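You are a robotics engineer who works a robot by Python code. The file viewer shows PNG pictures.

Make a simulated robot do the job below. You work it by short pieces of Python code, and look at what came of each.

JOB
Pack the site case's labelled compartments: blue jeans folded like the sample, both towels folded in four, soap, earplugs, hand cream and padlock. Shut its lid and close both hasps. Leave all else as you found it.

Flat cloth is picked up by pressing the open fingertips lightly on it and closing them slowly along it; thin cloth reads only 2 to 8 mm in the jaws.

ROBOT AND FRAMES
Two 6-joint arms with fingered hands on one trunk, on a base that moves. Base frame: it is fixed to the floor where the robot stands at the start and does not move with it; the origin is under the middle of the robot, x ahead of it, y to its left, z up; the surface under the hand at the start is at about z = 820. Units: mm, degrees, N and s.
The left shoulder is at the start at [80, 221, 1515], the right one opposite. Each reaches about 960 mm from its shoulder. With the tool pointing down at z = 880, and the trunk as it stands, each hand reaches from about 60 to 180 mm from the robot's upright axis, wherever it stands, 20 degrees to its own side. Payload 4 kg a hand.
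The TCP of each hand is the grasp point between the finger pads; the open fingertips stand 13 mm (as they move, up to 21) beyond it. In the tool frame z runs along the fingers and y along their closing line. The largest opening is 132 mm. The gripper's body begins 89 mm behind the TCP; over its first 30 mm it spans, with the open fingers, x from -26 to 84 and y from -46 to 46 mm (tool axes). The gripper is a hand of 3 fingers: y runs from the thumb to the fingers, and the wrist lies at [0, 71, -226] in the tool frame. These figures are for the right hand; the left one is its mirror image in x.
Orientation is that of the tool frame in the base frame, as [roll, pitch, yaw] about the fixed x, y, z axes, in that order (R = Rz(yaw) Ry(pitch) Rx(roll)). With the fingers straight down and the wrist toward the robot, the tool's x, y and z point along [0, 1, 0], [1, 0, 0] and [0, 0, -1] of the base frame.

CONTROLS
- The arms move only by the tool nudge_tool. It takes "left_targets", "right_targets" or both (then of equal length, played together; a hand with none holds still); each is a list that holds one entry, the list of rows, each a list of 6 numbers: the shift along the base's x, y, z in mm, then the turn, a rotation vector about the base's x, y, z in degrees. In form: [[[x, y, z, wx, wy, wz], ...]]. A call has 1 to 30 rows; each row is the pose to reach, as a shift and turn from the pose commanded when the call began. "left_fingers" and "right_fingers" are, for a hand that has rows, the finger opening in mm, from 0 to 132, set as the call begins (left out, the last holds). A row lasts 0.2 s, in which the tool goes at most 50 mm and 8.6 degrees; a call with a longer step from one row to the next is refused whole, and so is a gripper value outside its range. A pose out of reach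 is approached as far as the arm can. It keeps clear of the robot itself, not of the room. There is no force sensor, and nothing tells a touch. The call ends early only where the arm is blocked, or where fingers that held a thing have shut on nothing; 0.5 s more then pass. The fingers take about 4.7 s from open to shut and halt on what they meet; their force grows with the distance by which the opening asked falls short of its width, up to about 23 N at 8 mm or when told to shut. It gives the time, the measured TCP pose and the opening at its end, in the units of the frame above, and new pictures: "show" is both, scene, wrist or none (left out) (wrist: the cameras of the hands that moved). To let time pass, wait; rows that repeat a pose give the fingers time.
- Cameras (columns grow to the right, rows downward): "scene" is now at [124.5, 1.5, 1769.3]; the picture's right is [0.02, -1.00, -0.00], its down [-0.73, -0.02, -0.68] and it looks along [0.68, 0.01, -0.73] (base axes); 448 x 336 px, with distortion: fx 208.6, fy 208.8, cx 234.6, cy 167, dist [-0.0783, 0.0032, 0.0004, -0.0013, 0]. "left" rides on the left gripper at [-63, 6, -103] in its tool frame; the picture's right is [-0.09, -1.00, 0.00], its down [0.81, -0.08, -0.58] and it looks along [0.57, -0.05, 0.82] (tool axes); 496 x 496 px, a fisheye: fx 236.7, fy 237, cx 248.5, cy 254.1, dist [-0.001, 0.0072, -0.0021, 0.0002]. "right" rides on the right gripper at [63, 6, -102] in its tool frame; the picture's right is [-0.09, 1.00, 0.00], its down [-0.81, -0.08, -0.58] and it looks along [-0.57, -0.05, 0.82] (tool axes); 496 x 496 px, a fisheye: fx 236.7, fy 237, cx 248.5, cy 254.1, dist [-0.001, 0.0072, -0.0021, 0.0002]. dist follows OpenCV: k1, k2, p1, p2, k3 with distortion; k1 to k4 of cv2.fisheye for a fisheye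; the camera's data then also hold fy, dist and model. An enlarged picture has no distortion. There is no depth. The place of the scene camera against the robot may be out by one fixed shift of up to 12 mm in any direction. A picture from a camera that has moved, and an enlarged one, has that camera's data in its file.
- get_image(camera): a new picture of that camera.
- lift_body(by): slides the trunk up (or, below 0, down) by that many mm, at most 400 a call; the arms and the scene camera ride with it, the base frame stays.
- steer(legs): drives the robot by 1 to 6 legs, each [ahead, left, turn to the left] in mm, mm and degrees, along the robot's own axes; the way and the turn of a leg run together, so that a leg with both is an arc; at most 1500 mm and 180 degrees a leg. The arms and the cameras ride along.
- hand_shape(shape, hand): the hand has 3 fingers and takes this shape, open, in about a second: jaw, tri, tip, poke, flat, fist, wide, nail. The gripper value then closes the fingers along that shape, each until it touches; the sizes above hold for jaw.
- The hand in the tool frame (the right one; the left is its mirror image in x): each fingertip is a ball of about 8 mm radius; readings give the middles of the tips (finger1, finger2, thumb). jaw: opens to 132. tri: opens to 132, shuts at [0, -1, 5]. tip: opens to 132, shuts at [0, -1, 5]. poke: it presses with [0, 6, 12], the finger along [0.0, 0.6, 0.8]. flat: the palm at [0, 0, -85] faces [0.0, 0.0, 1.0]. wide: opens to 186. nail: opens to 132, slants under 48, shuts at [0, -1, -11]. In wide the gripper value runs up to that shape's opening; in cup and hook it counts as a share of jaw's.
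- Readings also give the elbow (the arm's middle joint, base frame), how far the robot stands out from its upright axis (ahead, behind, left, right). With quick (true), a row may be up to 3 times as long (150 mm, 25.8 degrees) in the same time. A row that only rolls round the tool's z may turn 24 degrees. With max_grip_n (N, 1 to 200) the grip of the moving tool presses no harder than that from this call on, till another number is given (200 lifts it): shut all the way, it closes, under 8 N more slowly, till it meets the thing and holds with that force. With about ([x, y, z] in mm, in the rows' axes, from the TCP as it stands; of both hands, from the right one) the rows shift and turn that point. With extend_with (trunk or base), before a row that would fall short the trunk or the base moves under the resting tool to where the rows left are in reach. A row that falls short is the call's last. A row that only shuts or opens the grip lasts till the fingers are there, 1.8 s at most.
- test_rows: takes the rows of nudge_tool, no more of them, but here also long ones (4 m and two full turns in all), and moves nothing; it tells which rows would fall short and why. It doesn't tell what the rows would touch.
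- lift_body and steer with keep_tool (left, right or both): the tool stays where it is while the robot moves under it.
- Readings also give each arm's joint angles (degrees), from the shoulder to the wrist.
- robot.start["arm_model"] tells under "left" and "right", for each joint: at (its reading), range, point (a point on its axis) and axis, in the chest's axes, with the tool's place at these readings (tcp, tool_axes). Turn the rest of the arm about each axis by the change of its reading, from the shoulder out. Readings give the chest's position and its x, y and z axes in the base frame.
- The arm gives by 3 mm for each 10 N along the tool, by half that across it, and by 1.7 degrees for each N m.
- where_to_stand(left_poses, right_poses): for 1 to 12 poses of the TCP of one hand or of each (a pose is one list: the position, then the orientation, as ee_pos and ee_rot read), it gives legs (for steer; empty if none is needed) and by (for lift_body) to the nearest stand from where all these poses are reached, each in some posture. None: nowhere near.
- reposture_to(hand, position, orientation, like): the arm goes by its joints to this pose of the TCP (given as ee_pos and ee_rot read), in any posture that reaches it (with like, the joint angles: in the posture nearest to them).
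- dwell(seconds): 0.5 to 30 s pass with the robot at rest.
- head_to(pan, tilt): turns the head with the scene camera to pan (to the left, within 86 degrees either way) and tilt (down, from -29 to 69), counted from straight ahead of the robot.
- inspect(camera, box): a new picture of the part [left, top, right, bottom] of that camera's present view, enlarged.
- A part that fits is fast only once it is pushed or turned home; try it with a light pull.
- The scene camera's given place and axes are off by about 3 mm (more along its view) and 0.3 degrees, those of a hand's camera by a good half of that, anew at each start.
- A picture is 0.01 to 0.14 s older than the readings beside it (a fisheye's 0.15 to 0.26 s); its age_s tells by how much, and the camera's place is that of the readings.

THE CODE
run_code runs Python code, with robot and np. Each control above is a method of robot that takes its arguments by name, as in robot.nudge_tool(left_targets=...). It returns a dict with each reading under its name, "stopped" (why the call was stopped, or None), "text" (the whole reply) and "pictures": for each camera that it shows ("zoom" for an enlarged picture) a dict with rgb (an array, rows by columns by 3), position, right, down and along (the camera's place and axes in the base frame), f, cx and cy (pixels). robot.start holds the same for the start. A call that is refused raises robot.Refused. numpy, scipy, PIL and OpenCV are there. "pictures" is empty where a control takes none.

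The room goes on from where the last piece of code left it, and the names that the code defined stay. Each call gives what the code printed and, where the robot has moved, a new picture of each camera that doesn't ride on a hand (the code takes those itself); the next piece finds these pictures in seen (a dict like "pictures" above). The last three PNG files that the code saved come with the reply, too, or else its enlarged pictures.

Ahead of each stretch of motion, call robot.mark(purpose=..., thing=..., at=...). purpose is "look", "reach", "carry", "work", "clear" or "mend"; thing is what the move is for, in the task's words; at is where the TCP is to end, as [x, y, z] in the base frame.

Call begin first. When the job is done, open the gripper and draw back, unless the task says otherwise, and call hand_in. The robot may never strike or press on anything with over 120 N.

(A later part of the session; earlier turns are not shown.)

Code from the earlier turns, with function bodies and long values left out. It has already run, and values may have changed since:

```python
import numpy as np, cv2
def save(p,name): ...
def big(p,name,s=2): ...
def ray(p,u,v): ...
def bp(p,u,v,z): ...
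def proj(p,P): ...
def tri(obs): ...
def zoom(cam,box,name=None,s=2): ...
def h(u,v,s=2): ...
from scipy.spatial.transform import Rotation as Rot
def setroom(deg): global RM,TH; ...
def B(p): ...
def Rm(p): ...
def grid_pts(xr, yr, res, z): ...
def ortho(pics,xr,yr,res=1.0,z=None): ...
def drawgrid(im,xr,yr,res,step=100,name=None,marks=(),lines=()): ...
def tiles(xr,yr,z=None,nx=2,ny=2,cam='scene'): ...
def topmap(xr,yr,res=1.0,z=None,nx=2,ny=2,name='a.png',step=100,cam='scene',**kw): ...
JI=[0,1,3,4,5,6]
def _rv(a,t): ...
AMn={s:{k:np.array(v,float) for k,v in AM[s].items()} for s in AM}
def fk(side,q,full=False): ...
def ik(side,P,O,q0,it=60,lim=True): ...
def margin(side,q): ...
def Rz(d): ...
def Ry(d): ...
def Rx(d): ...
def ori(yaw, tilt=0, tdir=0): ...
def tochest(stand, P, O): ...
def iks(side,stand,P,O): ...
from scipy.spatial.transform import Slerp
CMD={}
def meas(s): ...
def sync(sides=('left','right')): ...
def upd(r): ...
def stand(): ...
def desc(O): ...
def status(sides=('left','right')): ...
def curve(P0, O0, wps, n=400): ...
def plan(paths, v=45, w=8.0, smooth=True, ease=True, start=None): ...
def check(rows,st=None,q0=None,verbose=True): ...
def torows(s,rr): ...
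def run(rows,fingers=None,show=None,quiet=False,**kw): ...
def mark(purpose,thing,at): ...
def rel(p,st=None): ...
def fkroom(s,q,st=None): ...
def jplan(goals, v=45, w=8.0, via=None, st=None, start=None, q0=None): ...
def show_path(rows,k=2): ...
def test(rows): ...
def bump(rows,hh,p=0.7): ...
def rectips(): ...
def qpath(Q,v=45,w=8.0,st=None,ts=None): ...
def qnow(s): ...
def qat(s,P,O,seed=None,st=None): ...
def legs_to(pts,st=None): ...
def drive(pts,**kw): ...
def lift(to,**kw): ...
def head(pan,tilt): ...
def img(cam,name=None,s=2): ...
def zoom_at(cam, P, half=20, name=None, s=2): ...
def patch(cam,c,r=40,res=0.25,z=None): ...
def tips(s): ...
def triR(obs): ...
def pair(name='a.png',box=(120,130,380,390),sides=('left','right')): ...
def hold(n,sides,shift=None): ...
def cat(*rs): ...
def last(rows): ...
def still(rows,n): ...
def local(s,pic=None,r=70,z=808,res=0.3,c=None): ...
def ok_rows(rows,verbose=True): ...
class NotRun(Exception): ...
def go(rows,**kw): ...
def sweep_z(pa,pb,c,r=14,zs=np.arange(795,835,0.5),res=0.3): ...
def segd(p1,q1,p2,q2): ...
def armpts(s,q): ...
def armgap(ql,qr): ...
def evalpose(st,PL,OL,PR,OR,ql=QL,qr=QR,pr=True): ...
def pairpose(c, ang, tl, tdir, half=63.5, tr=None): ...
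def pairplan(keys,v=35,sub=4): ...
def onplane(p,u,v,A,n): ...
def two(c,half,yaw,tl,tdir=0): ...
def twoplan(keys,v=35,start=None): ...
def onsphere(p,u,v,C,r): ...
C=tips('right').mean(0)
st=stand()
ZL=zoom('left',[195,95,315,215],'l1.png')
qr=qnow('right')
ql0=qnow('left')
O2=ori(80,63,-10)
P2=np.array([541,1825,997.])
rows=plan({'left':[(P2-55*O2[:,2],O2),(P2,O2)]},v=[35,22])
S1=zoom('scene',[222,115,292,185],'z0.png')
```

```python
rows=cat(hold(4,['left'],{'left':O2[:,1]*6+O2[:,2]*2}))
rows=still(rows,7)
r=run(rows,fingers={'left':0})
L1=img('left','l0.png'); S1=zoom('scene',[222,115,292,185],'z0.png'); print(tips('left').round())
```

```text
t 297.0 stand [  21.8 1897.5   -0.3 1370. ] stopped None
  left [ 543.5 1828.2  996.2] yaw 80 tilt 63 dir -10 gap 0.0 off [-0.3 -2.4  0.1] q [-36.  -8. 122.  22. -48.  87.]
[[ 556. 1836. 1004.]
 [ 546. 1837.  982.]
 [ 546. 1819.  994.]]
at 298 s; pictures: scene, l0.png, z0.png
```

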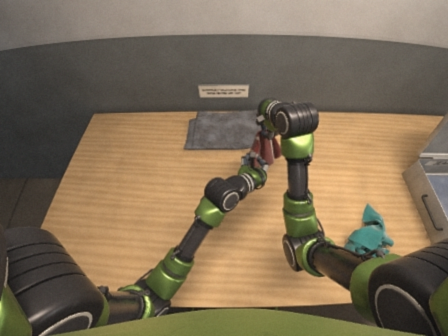

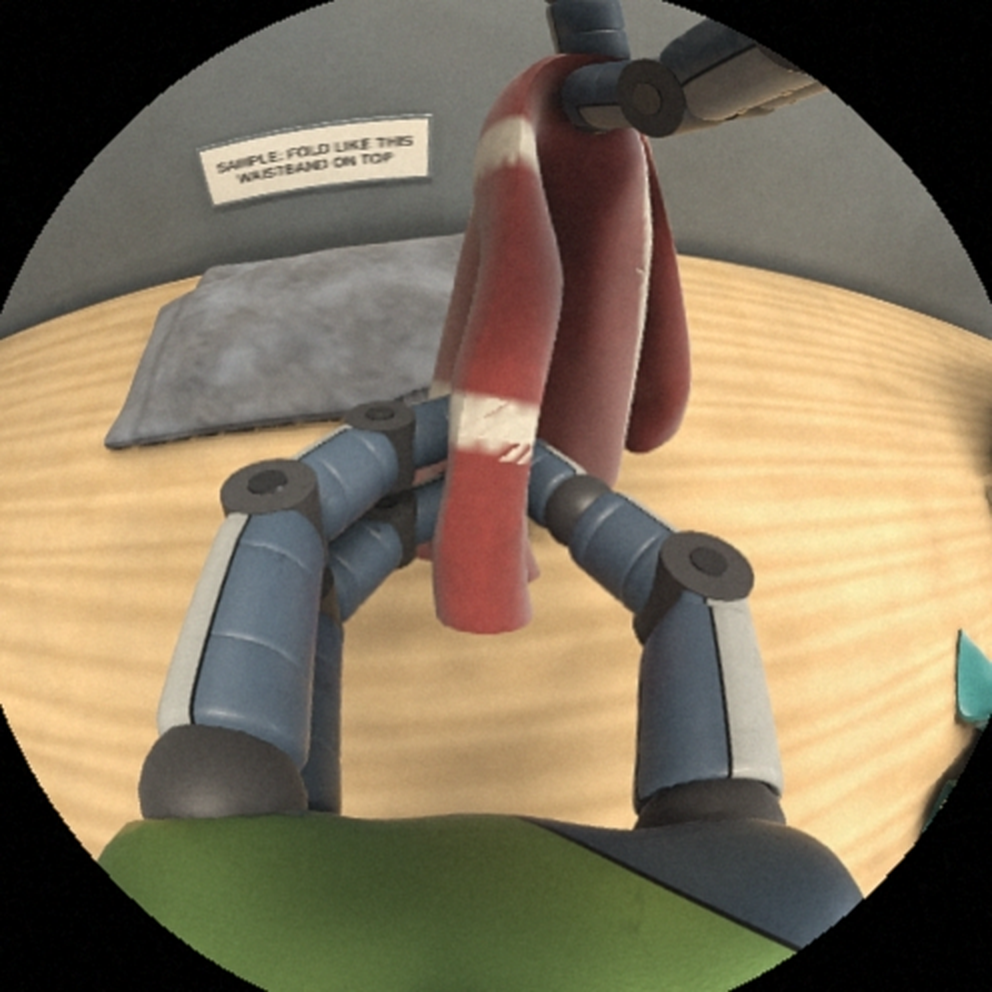

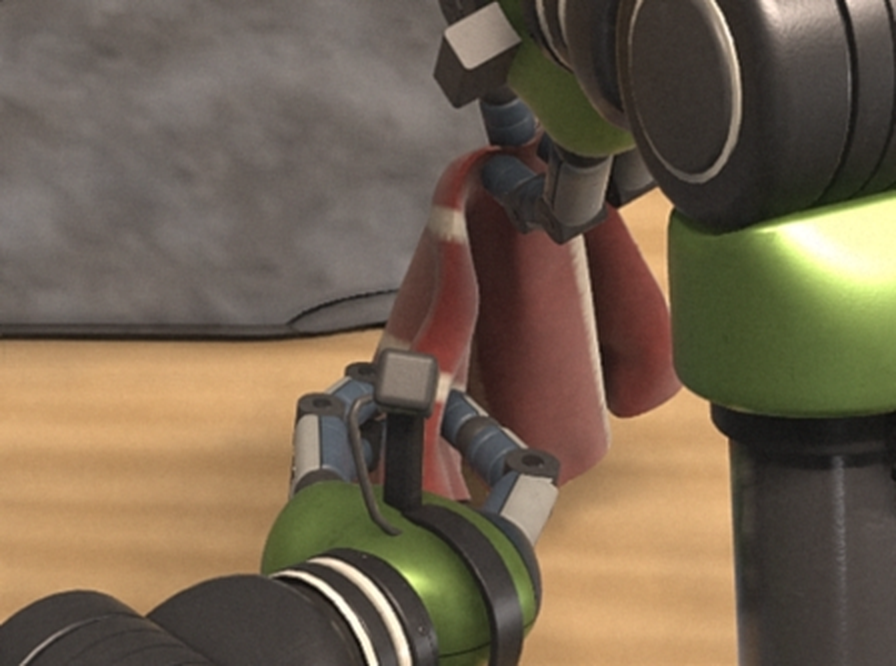

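```python
def pp(c,ang,tl,tdir,half=55,spl=14,spr=3,tr=None):
    # pair on one cloth edge; ang = direction from the left hand to the right one
    c=np.asarray(c,float); d=Rz(ang)@np.array([half,0,0]); T=Rz(tdir)@Ry(-tl)@Rz(-tdir); T2=T if tr is None else Rz(tdir)@Ry(-tr)@Rz(-tdir)
    return (c-d,T@ori(90+ang,spl,ang)),(c+d,T2@ori(-90+ang,spr,ang+180))
PRc,ORc=CMD['right']; PLc,OLc=CMD['left']
(PLe,OLe),(PRe,ORe)=pp([555,1840,1100],-58,22,0)
u0=PLc-PRc; u1=PLe-PRe; print(np.linalg.norm(u0),np.linalg.norm(u1))
sl=Slerp([0,1],Rot.from_matrix([OLc,OLe])); sr=Slerp([0,1],Rot.from_matrix([ORc,ORe]))
WL=[];WR=[]
for t in np.linspace(0,1,5)[1:]:
    u=(1-t)*u0/np.linalg.norm(u0)+t*u1/np.linalg.norm(u1); u=u/np.linalg.norm(u)*((1-t)*np.linalg.norm(u0)+t*np.linalg.norm(u1))
    p=PRc+(PRe-PRc)*t; WR.append((p,sr(t).as_matrix())); WL.append((p+u,sl(t).as_matrix()))
rows=plan({'left':WL,'right':WR},v=25,w=7)
# clearance between the two hands (simple hull points)
def handpts(s,P,O,gap=0):
    sx=1 if s=='right' else -1; pts=[]
    g=gap/2
    for z,y in [(5,g+8),(-15,g+28),(-45,g*0.6+45),(-89,42)]:
        for x in(-12,12): pts.append((x,y,z,11))
        pts.append((0,-y,z,11))
    for z in(-100,-120,-138):
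        for y in(-22,0,22): pts.append((0,y,z,27))
    for t in np.linspace(0,1,4): pts.append((0,71*t*0.8+10,-150-76*t,42))
    pts+= [(sx*68,6,-106,22),(sx*45,6,-125,14)]
    A=np.array(pts,float); return P+A[:,:3]@O.T,A[:,3]
def handgap(L,R,gl=0,gr=0):
    a,ra=handpts('left',*L,gl); b,rb=handpts('right',*R,gr)
    return (np.linalg.norm(a[:,None]-b[None],axis=2)-ra[:,None]-rb[None]).min()
print([round(handgap(a,b)) for a,b in zip(rows['left'],rows['right'])], 'ref',round(handgap(*pairpose([500,1800,1000],0,0,0))))
print(ok_rows(rows))
```

```text
109.54336563531861 110.0000000000001
[53, 53, 51, 50, 43, 36, 28, 21, 14] ref 11
  left 9 rows; margin 0 at 6 [ -21.   15.  129.   41. -115.   78.] err 109.1 at 8 elbow z 993 dq 11 end [ -20.   25.  125.   48. -115.   81.]
  right 9 rows; margin 9 at 0 [-14.  15. 128.   8. -84. 163.] err 0.0 at 8 elbow z 1019 dq 1 end [-11.  16. 131.  13. -89. 162.]
NOT RUN: left hand would fall short: row 7, 8, 9 (row 7: joint 5 at its end (1 is at the shoulder); short by 7.0 mm and 3.0 degrees; the last pose is in reach with the trunk moved by 150.0 mm; with extend_with the robot looks for a place from which the rows are in reach)
left 
False
at 298 s; pictures: scene
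```

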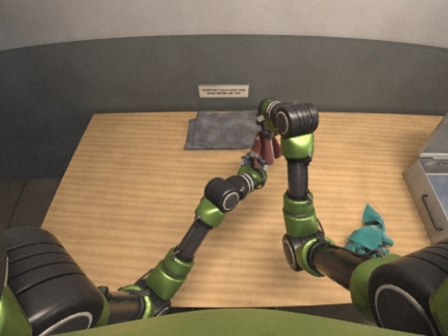

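```python
print(AMn['left']['range'], AMn['right']['range'])
def best_ik(s,st,P,O,seeds):
    for sd in seeds:
        q,e=ik(s,*tochest(st,P,O),sd,it=120)
        if e<0.5: return q,e
    return q,e
SL=[[0,10,0,100,30,-85,60],[-20,20,0,100,20,-70,100]]; SR=[[-10,10,0,100,-10,-85,150],[0,20,0,100,-10,-70,100]]
def score(st,poses,pr=False):
    ql=None;qr=None;m=999;g=999
    for (PL,OL),(PR_,OR_) in poses:
        ql,el=best_ik('left',st,PL,OL,([ql] if ql is not None else [])+SL); qr,er=best_ik('right',st,PR_,OR_,([qr] if qr is not None else [])+SR)
        if max(el,er)>0.5:
            if pr: print('fail',PL.round(),ql[JI].round(),round(el),qr[JI].round(),round(er))
            else: return -1,0
        m=min(m,margin('left',ql),margin('right',qr),ql[1]+25,qr[1]+25); g=min(g,armgap(ql,qr))
        if pr: print(PL.round(),ql[JI].round(),qr[JI].round(),'gap %.0f'%armgap(ql,qr))
    return m,g
res=[]
for var in 'AB':
  for tl in (10,20):
    for hd in (0,-15,-30,-45):
      for X in (-200,-130):
        for Y in (650,750,850,950,1050):
            st_=(X,Y,hd,1500)
            if var=='A': poses=[pp([480,635,1180],-90,tl+15,hd),pp([560,635,1040],-90,tl+5,0),pp([365,635,822],-90,tl,0)]
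            else: poses=[pp([430,600,1180],0,tl+15,hd),pp([430,520,1040],0,tl,hd),pp([430,700,822],0,tl,hd)]
            m,g=score(st_,poses)
            if m>0: res.append((round(m),round(g),var,tl,st_))
res.sort(reverse=True)
for r_ in res[:12]: print(r_)
print([r_ for r_ in res if r_[2]=='A'][:8])
```

```text
[[-107.  107.]
 [ -66.  124.]
 [   0.    0.]
 [   2.  147.]
 [-164.  164.]
 [-115.  115.]
 [-172.  172.]] [[-107.  107.]
 [ -66.  124.]
 [   0.    0.]
 [   2.  147.]
 [-164.  164.]
 [-115.  115.]
 [-172.  172.]]
(18, 91, 'B', 20, (-200, 750, 0, 1500))
(16, 105, 'B', 20, (-130, 650, 0, 1500))
(15, 87, 'B', 20, (-130, 750, -15, 1500))
(14, 103, 'B', 10, (-130, 650, 0, 1500))
(14, 85, 'B', 20, (-130, 750, 0, 1500))
(14, 72, 'B', 20, (-200, 850, 0, 1500))
(12, 70, 'B', 20, (-130, 850, -15, 1500))
(8, 58, 'B', 20, (-130, 850, 0, 1500))
(8, 51, 'B', 20, (-130, 950, -15, 1500))
(7, 80, 'B', 10, (-130, 750, 0, 1500))
(4, 140, 'A', 20, (-130, 1050, -30, 1500))
(3, 32, 'B', 20, (-130, 950, 0, 1500))
[(4, 140, 'A', 20, (-130, 1050, -30, 1500))]
at 298 s; pictures: none, as the robot has not moved
```

```python
def pp(c,ang,tl,tdir,half=55,spl=14,spr=3,tr=None,tw=0,twr=None):
    c=np.asarray(c,float); d=Rz(ang)@np.array([half,0,0]); T=Rz(tdir)@Ry(-tl)@Rz(-tdir); T2=T if tr is None else Rz(tdir)@Ry(-tr)@Rz(-tdir)
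    return (c-d,T@ori(90+ang+tw,spl,ang)),(c+d,T2@ori(-90+ang+(tw if twr is None else twr),spr,ang+180))
res=[]
for tl in (20,30):
    for hd in (-15,-30):
      for X in (-200,-130):
        for Y in (800,900,1000,1100):
          for cz in (1450,1520,1585):
            st_=(X,Y,hd,cz)
            poses=[pp([500,635,1170],-90,tl+15,hd,tw=15,tr=tl),pp([560,635,1040],-90,tl+5,-10,tw=15,tr=tl-5),pp([365,635,822],-90,tl,-10,tw=15,tr=tl-10)]
            m,g=score(st_,poses)
            if m>0: res.append((round(m),round(g),tl,st_))
res.sort(reverse=True)
for r_ in res[:12]: print(r_)
tl=res[0][2]; st_=res[0][3]; hd=st_[2]
score(st_,[pp([500,635,1170],-90,tl+15,hd,tw=15,tr=tl),pp([560,635,1040],-90,tl+5,-10,tw=15,tr=tl-5),pp([365,635,822],-90,tl,-10,tw=15,tr=tl-10)],True)
```

```text
(21, 146, 30, (-130, 1000, -15, 1520))
(21, 146, 30, (-130, 900, -15, 1585))
(20, 146, 30, (-130, 1100, -30, 1450))
(19, 146, 30, (-130, 1000, -30, 1520))
(18, 146, 30, (-130, 900, -30, 1585))
(15, 146, 30, (-200, 900, -15, 1520))
(14, 146, 30, (-200, 800, -15, 1585))
(13, 147, 20, (-130, 1100, -30, 1450))
(13, 146, 30, (-130, 800, -15, 1585))
(13, 146, 30, (-200, 1000, -30, 1450))
(12, 146, 30, (-130, 1000, -15, 1450))
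(12, 146, 30, (-130, 900, -15, 1520))
[ 500.  690. 1170.] [-29.  34.  83.  22. -94.  48.] [  8.  21. 101.  33. -62. 137.] gap 150
[ 560.  690. 1040.] [-25.  47.  41.  25. -78.  38.] [  6.  28.  70.  41. -46. 125.] gap 146
[365. 690. 822.] [-37.  32.  31.  31. -54.  38.] [ 16.   6.  66.  63. -41.  92.] gap 146
at 298 s; pictures: none, as the robot has not moved
```

```python
STP=(-130,1000,-15,1520)
st1=tuple(stand()[:3])+(1520,)
(PLe,OLe),(PRe,ORe)=pp([575,1815,1185],-68,38,-10,tw=8,tr=22)
print(score(st1,[((PLe,OLe),(PRe,ORe))],True))
mark('carry','red towel',PLe)
lift(1520)
def swing(endpose,n=4,v=25):
    (PLe,OLe),(PRe,ORe)=endpose
    PRc,ORc=CMD['right']; PLc,OLc=CMD['left']; u0=PLc-PRc; u1=PLe-PRe
    sl=Slerp([0,1],Rot.from_matrix([OLc,OLe])); sr=Slerp([0,1],Rot.from_matrix([ORc,ORe])); WL=[];WR=[]
    for t in np.linspace(0,1,n+1)[1:]:
        u=(1-t)*u0/np.linalg.norm(u0)+t*u1/np.linalg.norm(u1); u=u/np.linalg.norm(u)*((1-t)*np.linalg.norm(u0)+t*np.linalg.norm(u1))
        p=PRc+(PRe-PRc)*t; WR.append((p,sr(t).as_matrix())); WL.append((p+u,sl(t).as_matrix()))
    return plan({'left':WL,'right':WR},v=v,w=7)
rows=swing(((PLe,OLe),(PRe,ORe)))
gp=[round(handgap(a,b)) for a,b in zip(rows['left'],rows['right'])]; print(gp)
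if min(gp)>8:
    r=go(rows)
    img('scene','s0.png'); img('left','l0.png'); img('right','r0.png')
```

```text
[ 554. 1866. 1185.] [ -21.   12.  122.   35. -113.   55.] [ -9.   9. 126.  11. -79. 158.] gap 157
(2.189683848547375, np.float64(157.1824076713041))
t 301.0 stand [  21.8 1897.5   -0.3 1519.4] stopped None
  left [ 543.9 1827.7 1145.9] yaw 80 tilt 63 dir -10 gap 0.0 off [0. 0. 0.] q [-36.  -8. 122.  22. -48.  87.]
  right [ 600.2 1798.2 1234.7] yaw -148 tilt 22 dir -0 gap 0.0 off [0. 0. 0.] q [-14.  15. 129.   7. -84. 162.]
[56, 58, 59, 58, 52, 45, 38, 32]
  left 8 rows; margin 2 at 7 [ -21.   12.  122.   35. -113.   55.] err 0.0 at 0 elbow z 1143 dq 9 end [ -21.   12.  122.   35. -113.   55.]
  right 8 rows; margin 10 at 0 [-13.  15. 128.   8. -83. 162.] err 0.0 at 0 elbow z 1156 dq 1 end [ -9.   9. 126.  11. -79. 158.]
t 303.6 stand [  21.8 1897.5   -0.3 1519.4] stopped None
  left [ 554.2 1866.6 1185.4] yaw 36 tilt 47 dir -26 gap 0.0 off [-0.2  0.6  0.4] q [ -22.   11.  124.   35. -113.   55.]
  right [ 594.5 1763.8 1185.8] yaw -148 tilt 21 dir -3 gap 0.0 off [-1.1 -0.2  0.8] q [ -9.   9. 128.  11. -79. 158.]
at 305 s; pictures: scene, s0.png, l0.png, r0.png
```

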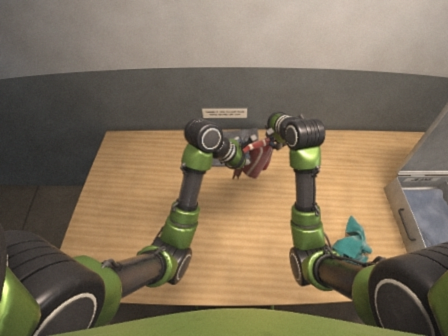

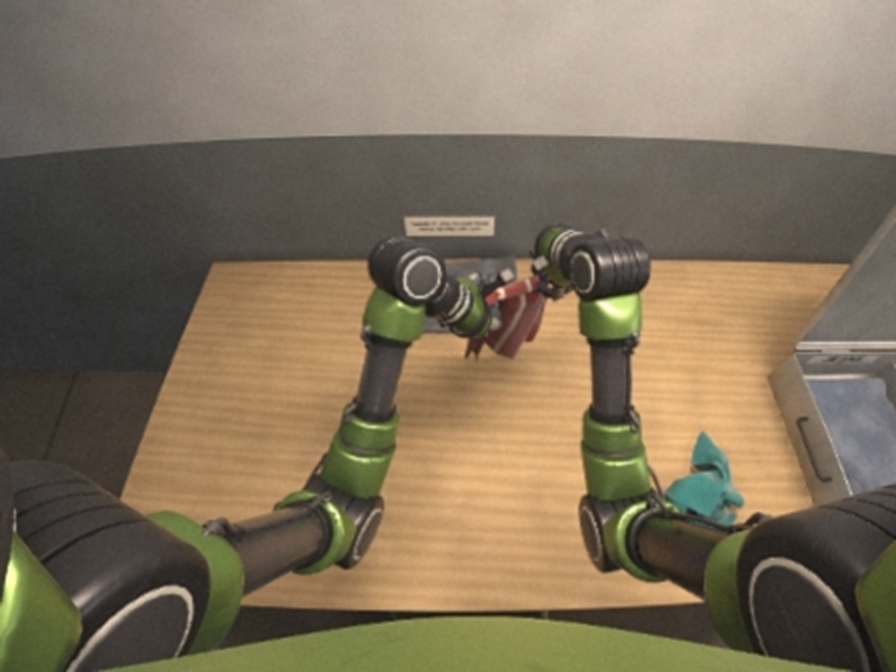

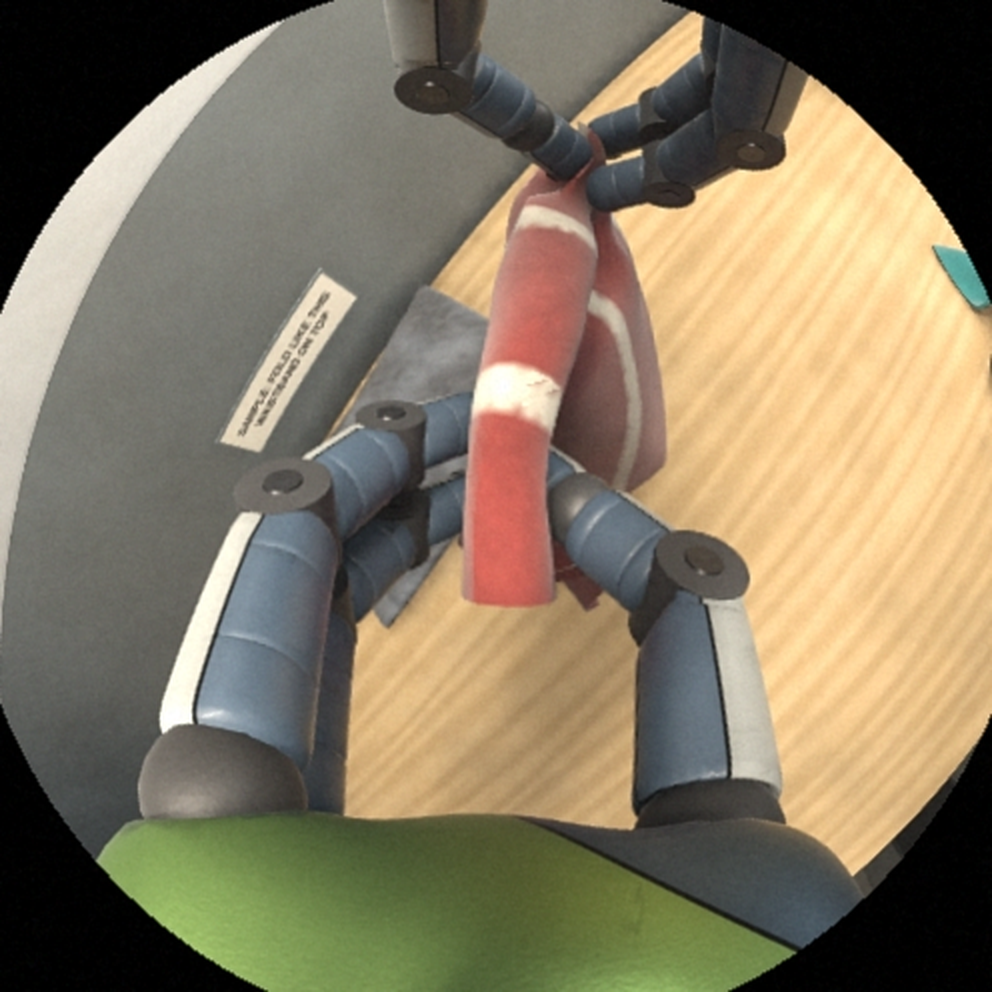

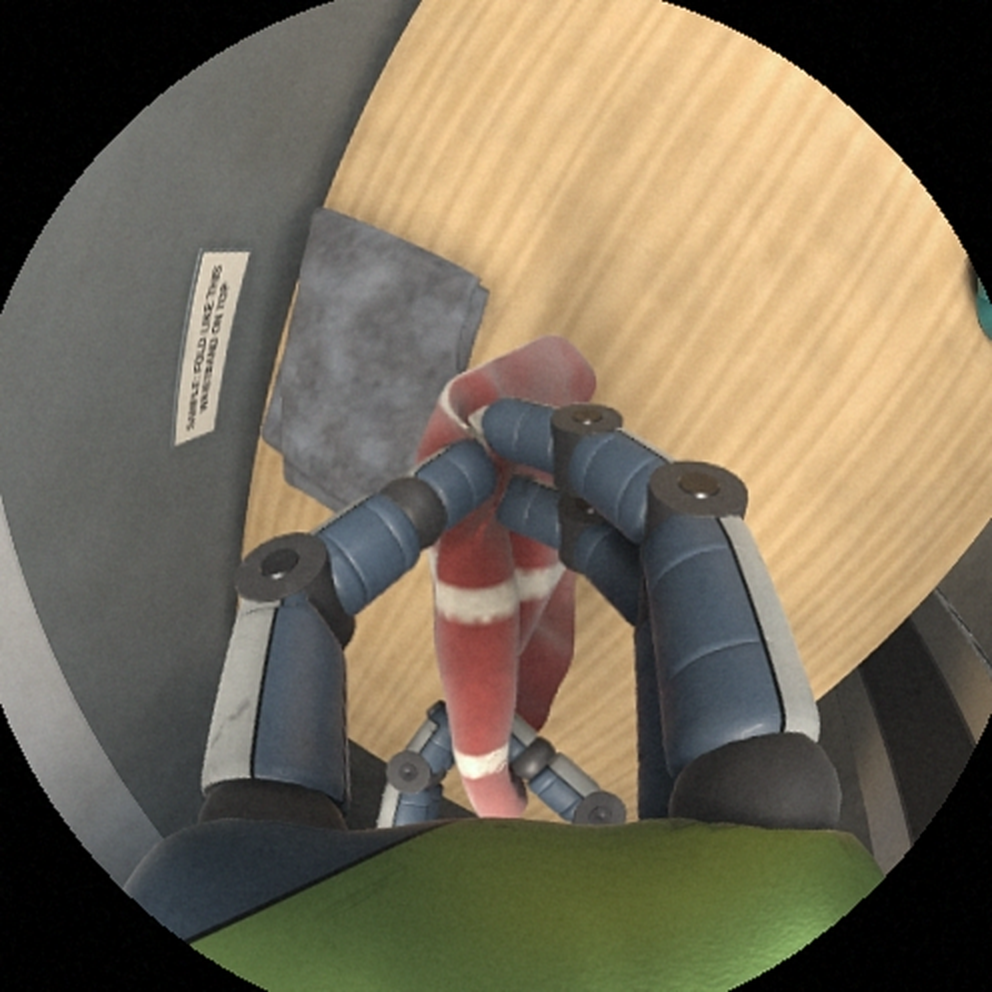

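```python
S1=zoom('scene',[222,125,292,185],'z0.png'); ZL=zoom('left',[220,50,360,320],'l1.png'); ZR=zoom('right',[190,150,330,420],'r1.png')
```

```text
at 305 s; pictures: z0.png, l1.png, r1.png
```

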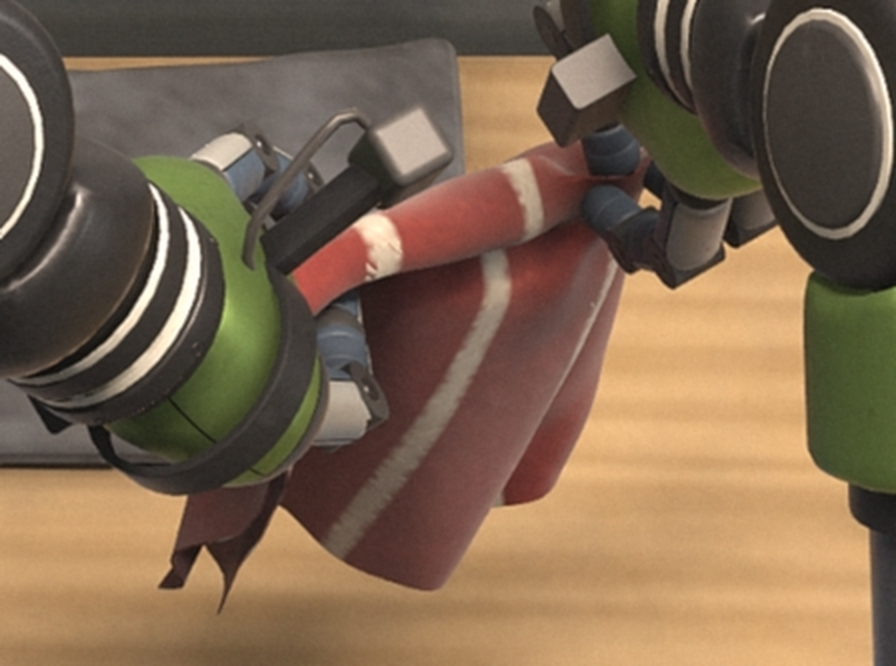

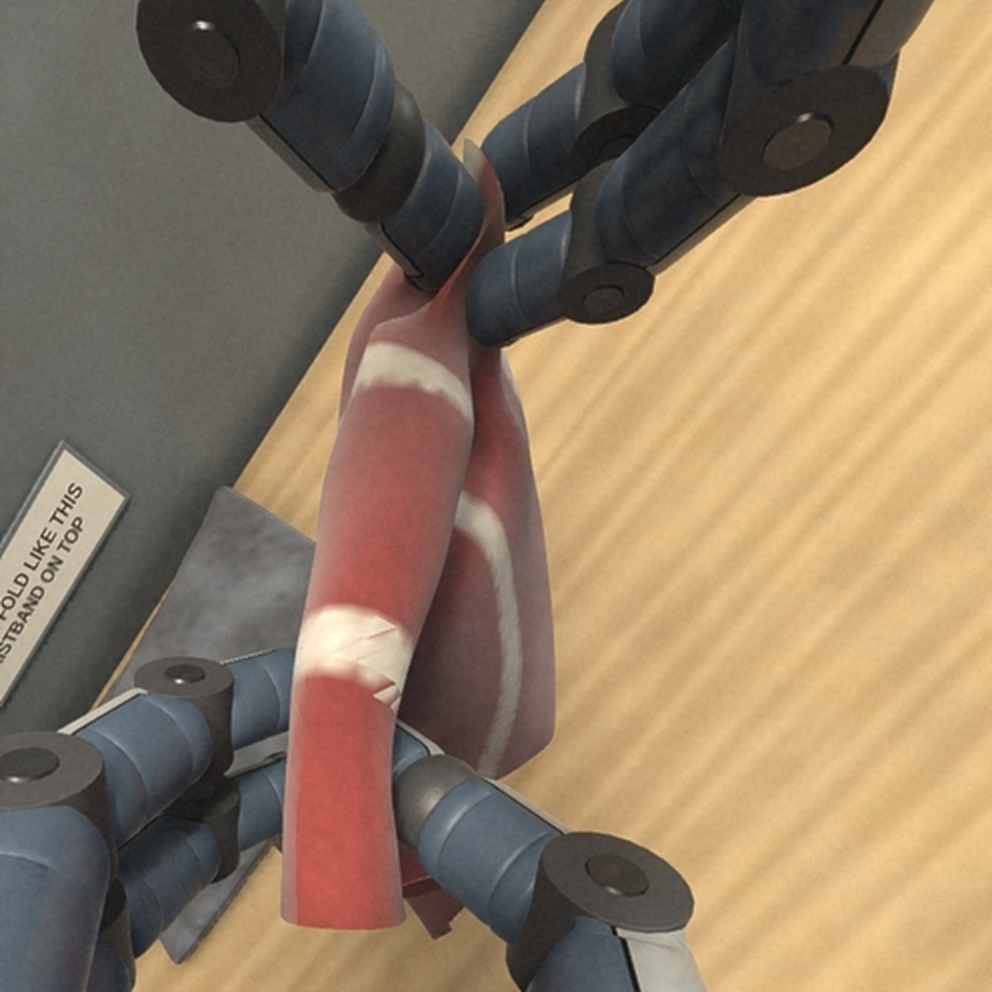

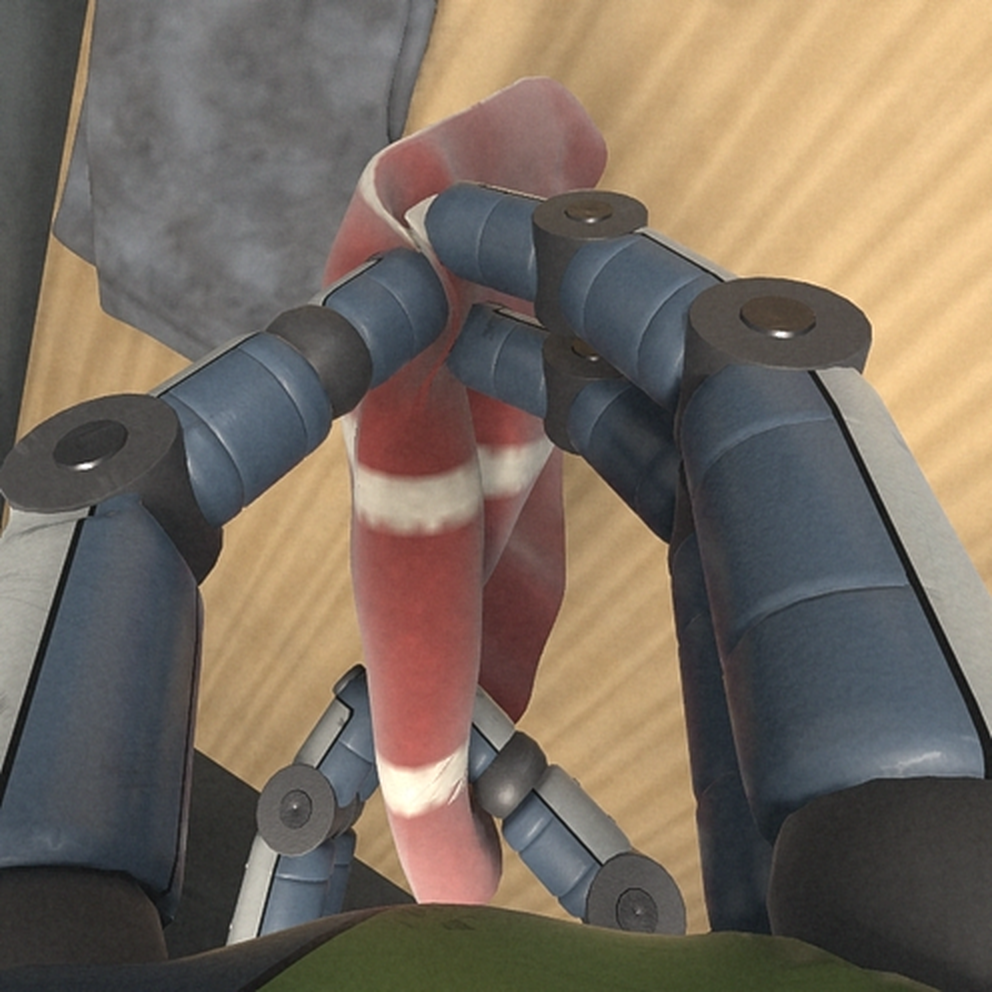

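```python
for nm,a,b in [('f1corner',(440,588),(553,742)),('stripe end',(337,555),(490,777)),('corner',(220,610),(437,938)),('stripe top',(380,245),(350,645)),('stripe0',(527,195),(415,375))]:
    P,e=triR([(S1,*h(*a)),(ZL,*h(*b))]); print(nm,P.round(),np.round(e,1))
for nm,a,b in [('far f1',(545,497),(606,150)),('far f1b',(545,497),(530,78))]:
    P,e=triR([(S1,*h(*a)),(ZR,*h(*b))]); print(nm,P.round(),np.round(e,1))
print(tips('left').round(),tips('right').round())
for spl in (0,5,10):
    print(spl,[round(handgap(*pp([560,635,1040],-90,tl,td,tw=15,tr=tr,spl=spl))) for tl,tr,td in[(45,30,-15),(35,25,-10),(30,20,-10),(30,20,0)]])
```

```text
f1corner [ 558. 1808.  984.] [4.9 4.9]
stripe end [ 570. 1843.  990.] [0.8 0.8]
corner [ 528. 1899. 1037.] [13.1 13.1]
stripe top [ 554. 1843. 1206.] [2.3 2.3]
stripe0 [ 596. 1790. 1177.] [0.1 0.1]
far f1 [ 591. 1764.  999.] [2.3 2.3]
far f1b [ 636. 1758.  936.] [10.7 10.7]
[[ 567. 1859. 1191.]
 [ 560. 1877. 1177.]
 [ 550. 1859. 1178.]] [[ 597. 1750. 1182.]
 [ 586. 1771. 1177.]
 [ 603. 1768. 1185.]]
0 [3, 3, 3, 0]
5 [11, 11, 12, 10]
10 [20, 19, 20, 19]
at 305 s; pictures: none, as the robot has not moved
```

```python
mark('carry','red towel',[385,780,1185])
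drive([(-110,1700,-5),(-130,1000,-15)])
img('scene','s0.png')
```

```text
t 310.7 stand [-120.4 1004.4  -14.  1519.3] stopped None
  left [ 389.6  844.9 1185.4] yaw 22 tilt 47 dir -40 gap 0.0 off [0. 0. 0.] q [ -22.   11.  124.   35. -113.   55.]
  right [ 405.4  735.8 1185.6] yaw -162 tilt 21 dir -16 gap 0.0 off [0. 0. 0.] q [ -9.   9. 128.  11. -79. 158.]
at 311 s; pictures: scene, s0.png
```

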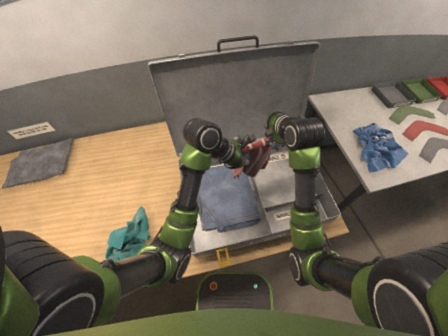

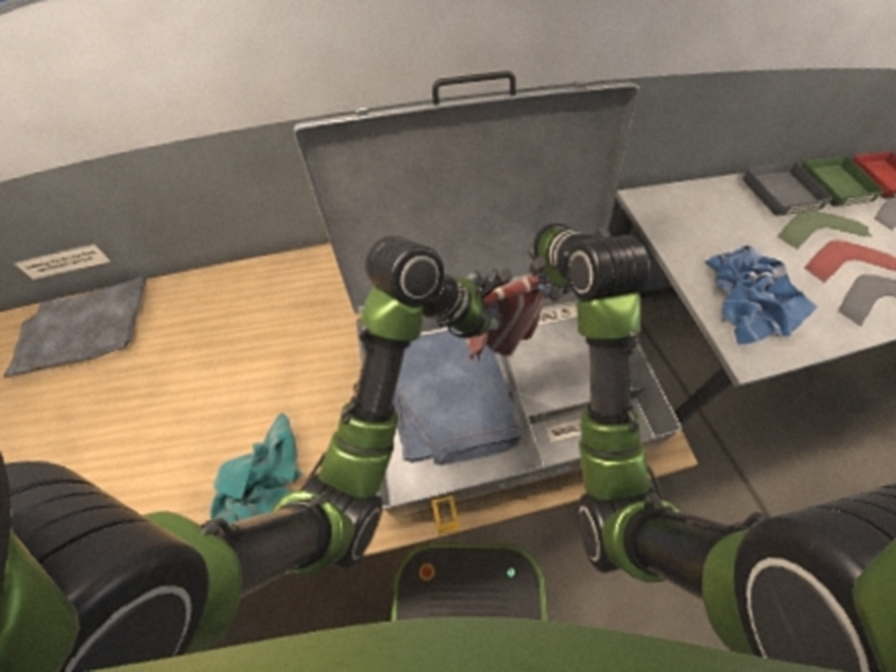

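```python
def ppl(c,tl,tr,td=-5,dz=-14,spl=6,half=54,ang=-90,tw=15):
    L,R=pp(c,ang,tl,td,tw=tw,tr=tr,spl=spl,half=half); return (L[0]+[0,0,dz/2],L[1]),(R[0]-[0,0,dz/2],R[1])
def pseq(poses,v=35,w=7):
    rows=plan({'left':[p[0] for p in poses],'right':[p[1] for p in poses]},v=v,w=w)
    gp=[round(handgap(a,b)) for a,b in zip(rows['left'],rows['right'])]; sp=[round(np.linalg.norm(a[0]-b[0])) for a,b in zip(rows['left'],rows['right'])]
    print('hand gap',min(gp),'spacing',min(sp),max(sp)); return rows
rows=pseq([ppl([480,665,1150],42,24,td=-15),ppl([540,635,1085],35,22)],v=30)
mark('carry','red towel',[540,690,1078])
r=go(rows)
S=img('scene','s0.png'); L1=img('left','l0.png'); R1_=img('right','r0.png')
```

```text
hand gap 15 spacing 109 109
  left 9 rows; margin 4 at 0 [ -25.   16.  117.   31. -111.   56.] err 0.0 at 7 elbow z 1170 dq 14 end [-31.  48.  48.  16. -88.  53.]
  right 9 rows; margin 18 at 0 [ -4.  11. 124.  16. -78. 154.] err 0.0 at 0 elbow z 1159 dq 8 end [ 10.  26.  83.  37. -59. 134.]
t 314.3 stand [-120.3 1005.   -14.  1519.4] stopped None
  left [ 540.2  691.2 1077.8] yaw 19 tilt 36 dir -15 gap 0.0 off [ 0.2  2.2 -0.2] q [-31.  46.  52.  16. -90.  53.]
  right [ 539.5  583.  1092.6] yaw -163 tilt 22 dir 3 gap 0.0 off [-0.5  2.   0.6] q [  9.  25.  86.  36. -60. 136.]
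at 316 s; pictures: scene, s0.png, l0.png, r0.png
```

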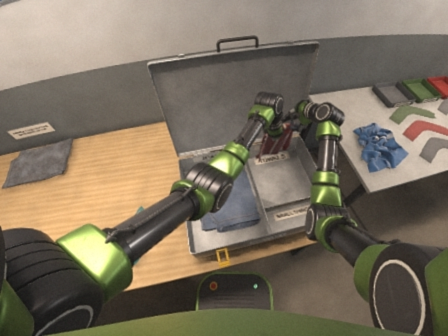

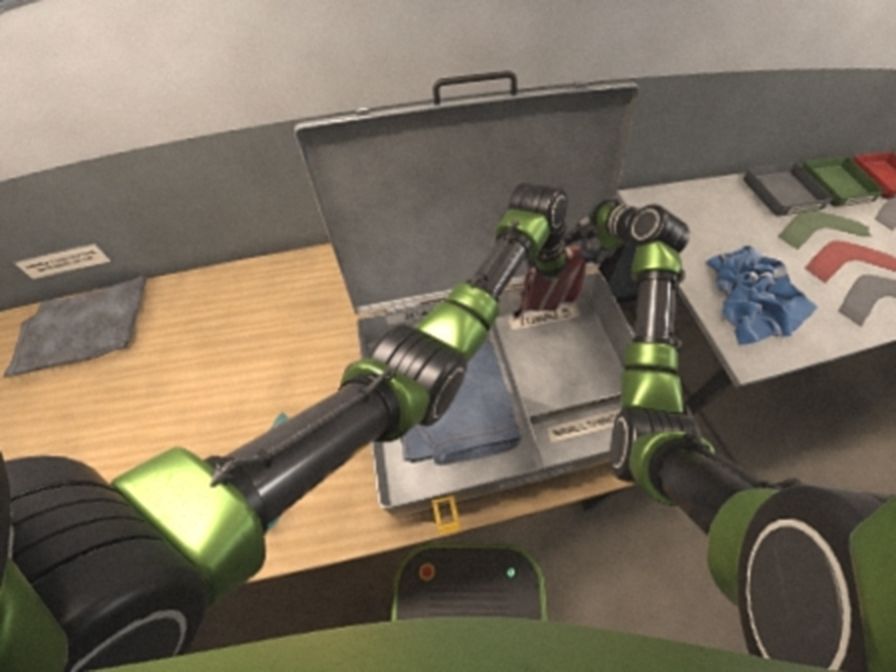

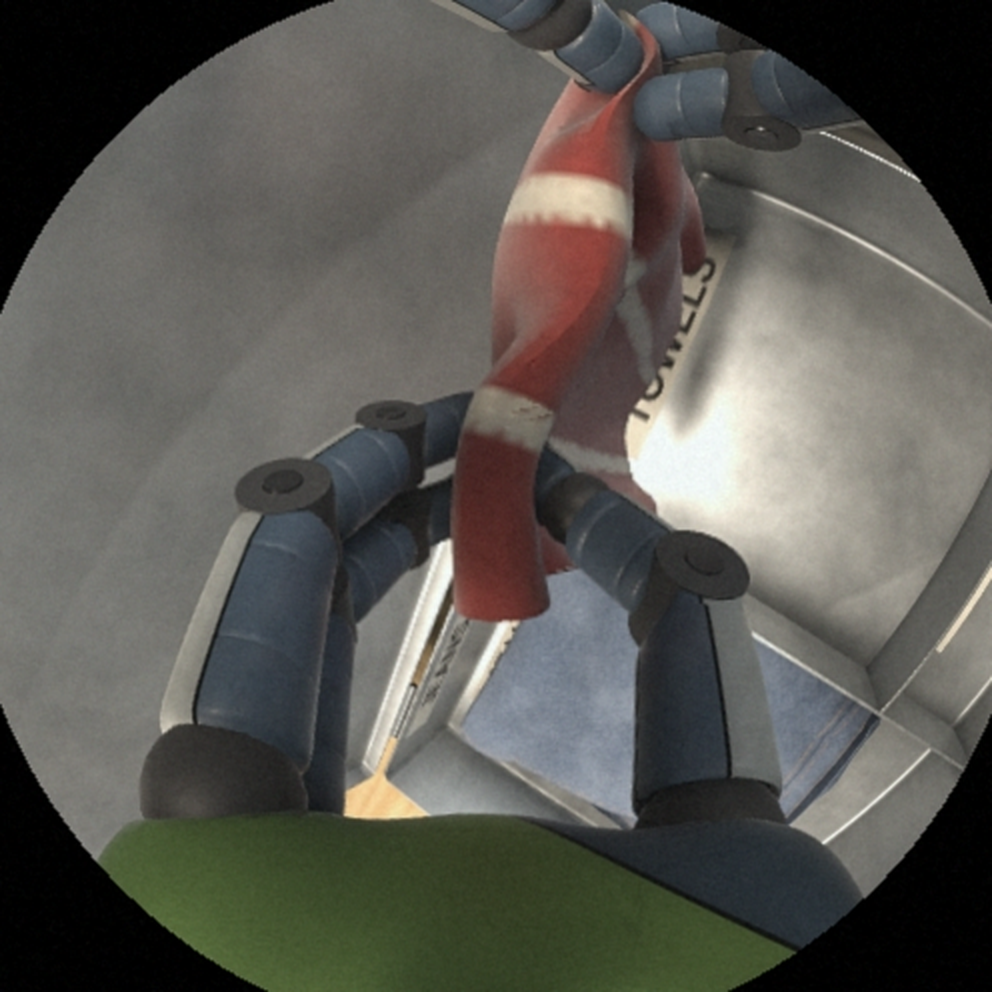

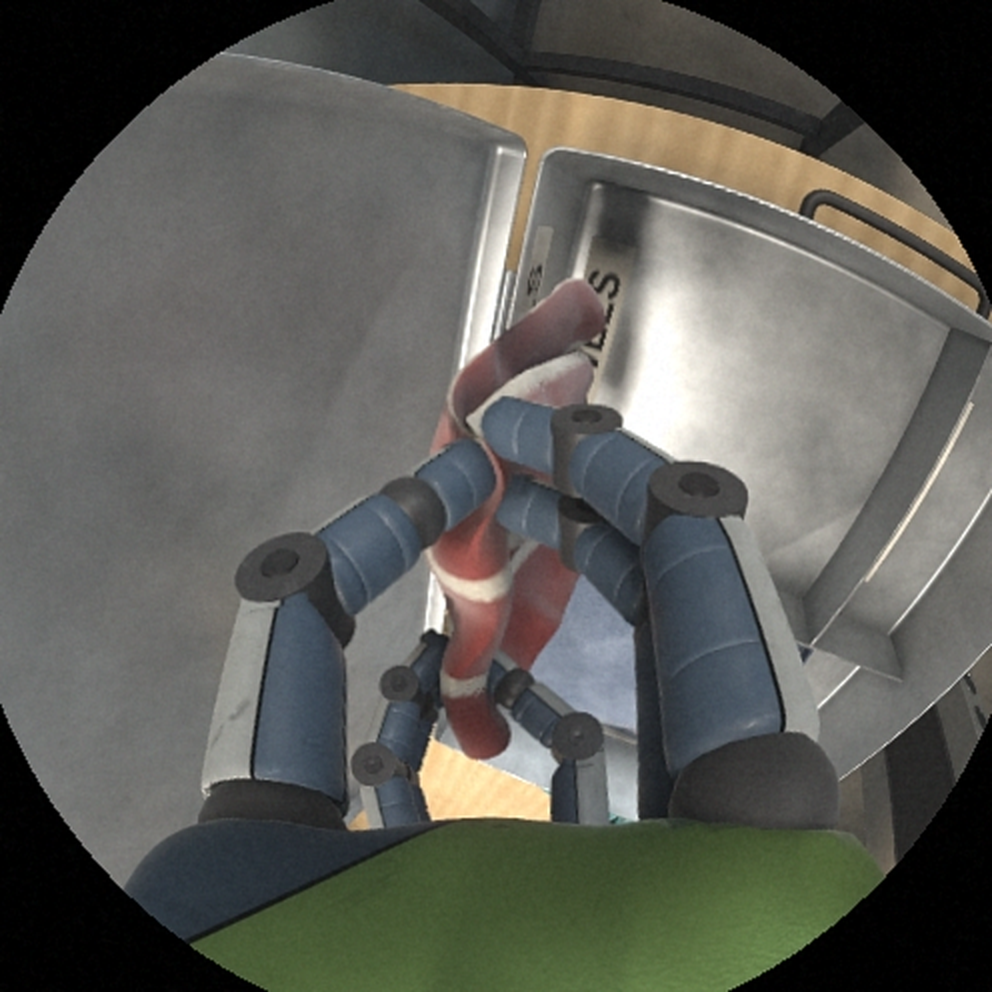

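```python
S1=zoom('scene',[248,115,308,170],'z0.png'); ZL=zoom('left',[250,60,380,300],'l1.png'); ZR=zoom('right',[200,120,320,360],'r1.png')
```

```text
at 316 s; pictures: z0.png, l1.png, r1.png
```

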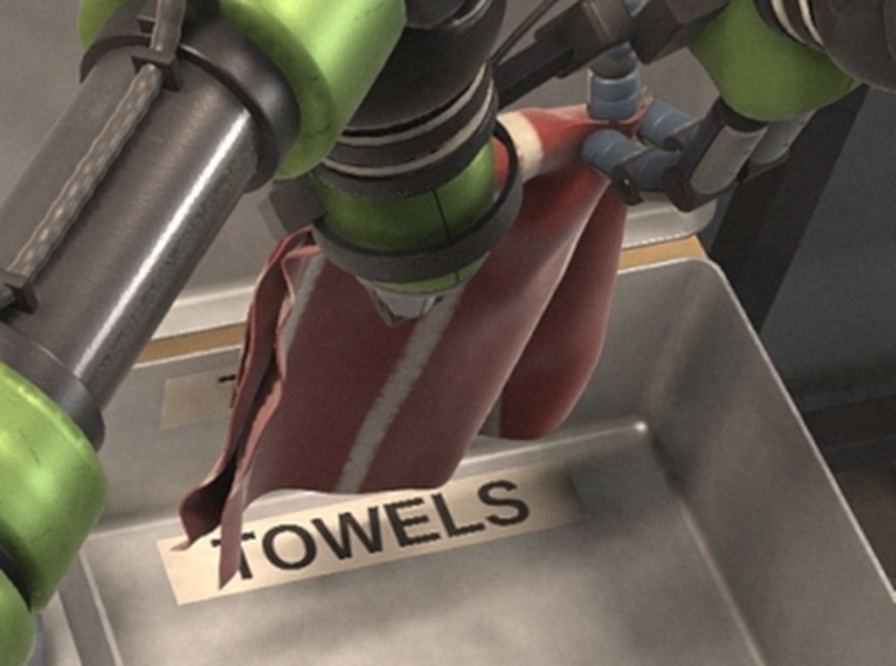

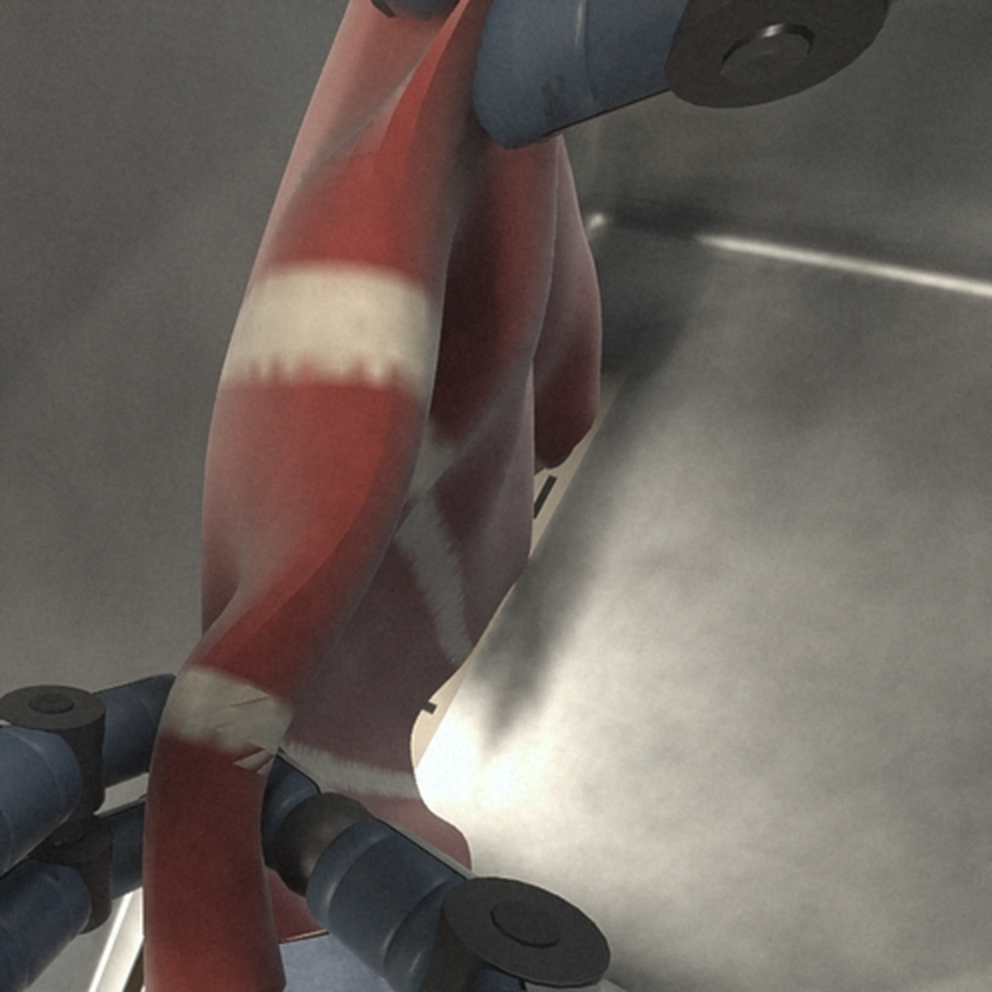

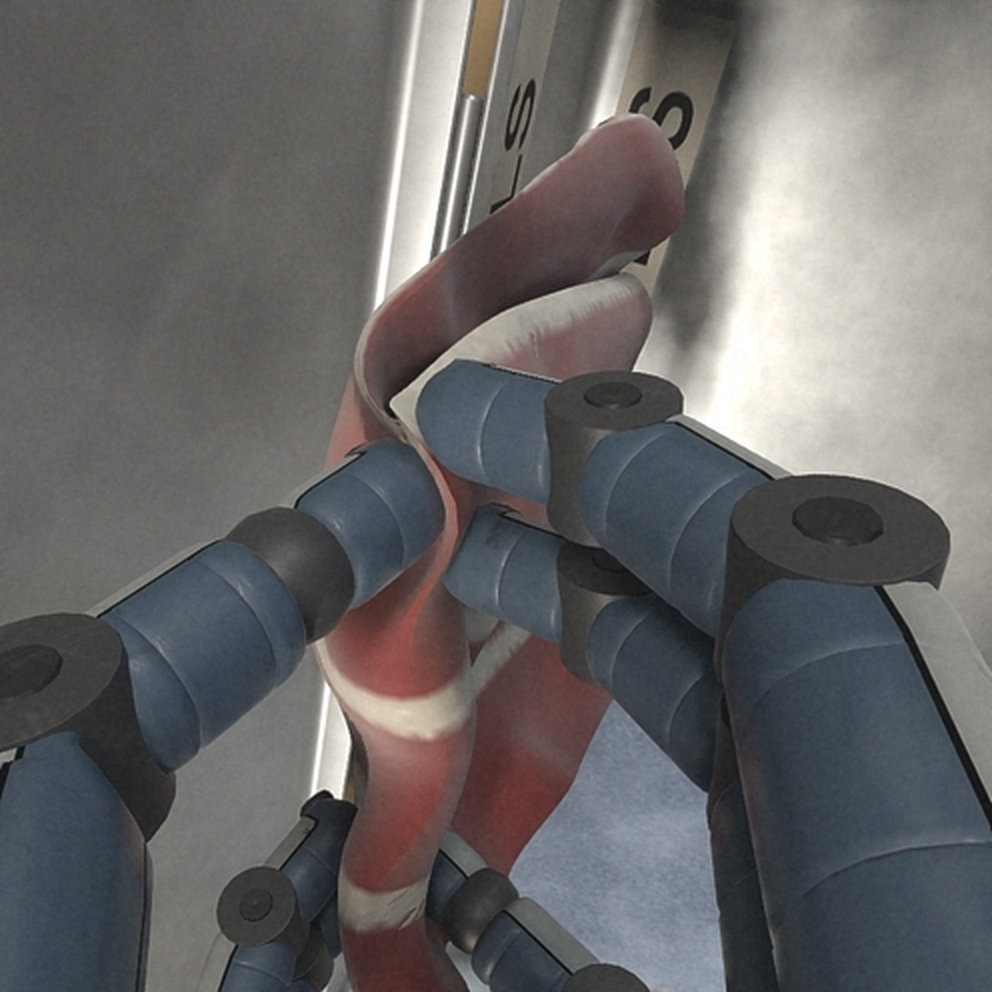

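```python
rows=pseq([ppl([580,635,1035],33,20),ppl([560,635,1002],33,20),ppl([490,635,972],33,21,dz=-12),ppl([418,635,915],32,22,dz=-8),ppl([372,635,858],32,24,dz=-3)],v=22)
mark('carry','red towel',[372,689,857])
r=go(rows)
S1=zoom('scene',[235,135,325,215],'z0.png'); L1=img('left','l0.png'); R1_=img('right','r0.png')
```

```text
hand gap 10 spacing 108 109
  left 16 rows; margin 0 at 1 [-28.  71.   2.  19. -62.  42.] err 860.8 at 6 elbow z 1336 dq 215 end [ -49.   60.    2.   19.  -49. -172.]
  right 16 rows; margin 40 at 0 [  9.  29.  75.  38. -55. 132.] err 0.0 at 0 elbow z 1147 dq 11 end [ 20.   3.  75.  65. -45.  93.]
NOT RUN: left hand would fall short: row 3, 4, 5 (row 3: the arm is stretched; short by 14.0 mm and 1.0 degrees; another posture of the arm reaches the last pose; with extend_with the robot looks for a place from which the rows are in reach)
left 
Traceback (most recent call last):
  File "code122", line 3, in <module>
    r=go(rows)
  File "code31", line 11, in go
    if not ok_rows(rows): raise NotRun()
                          ^^^^^^^^^^^^^^
NotRun
at 316 s; pictures: scene
```

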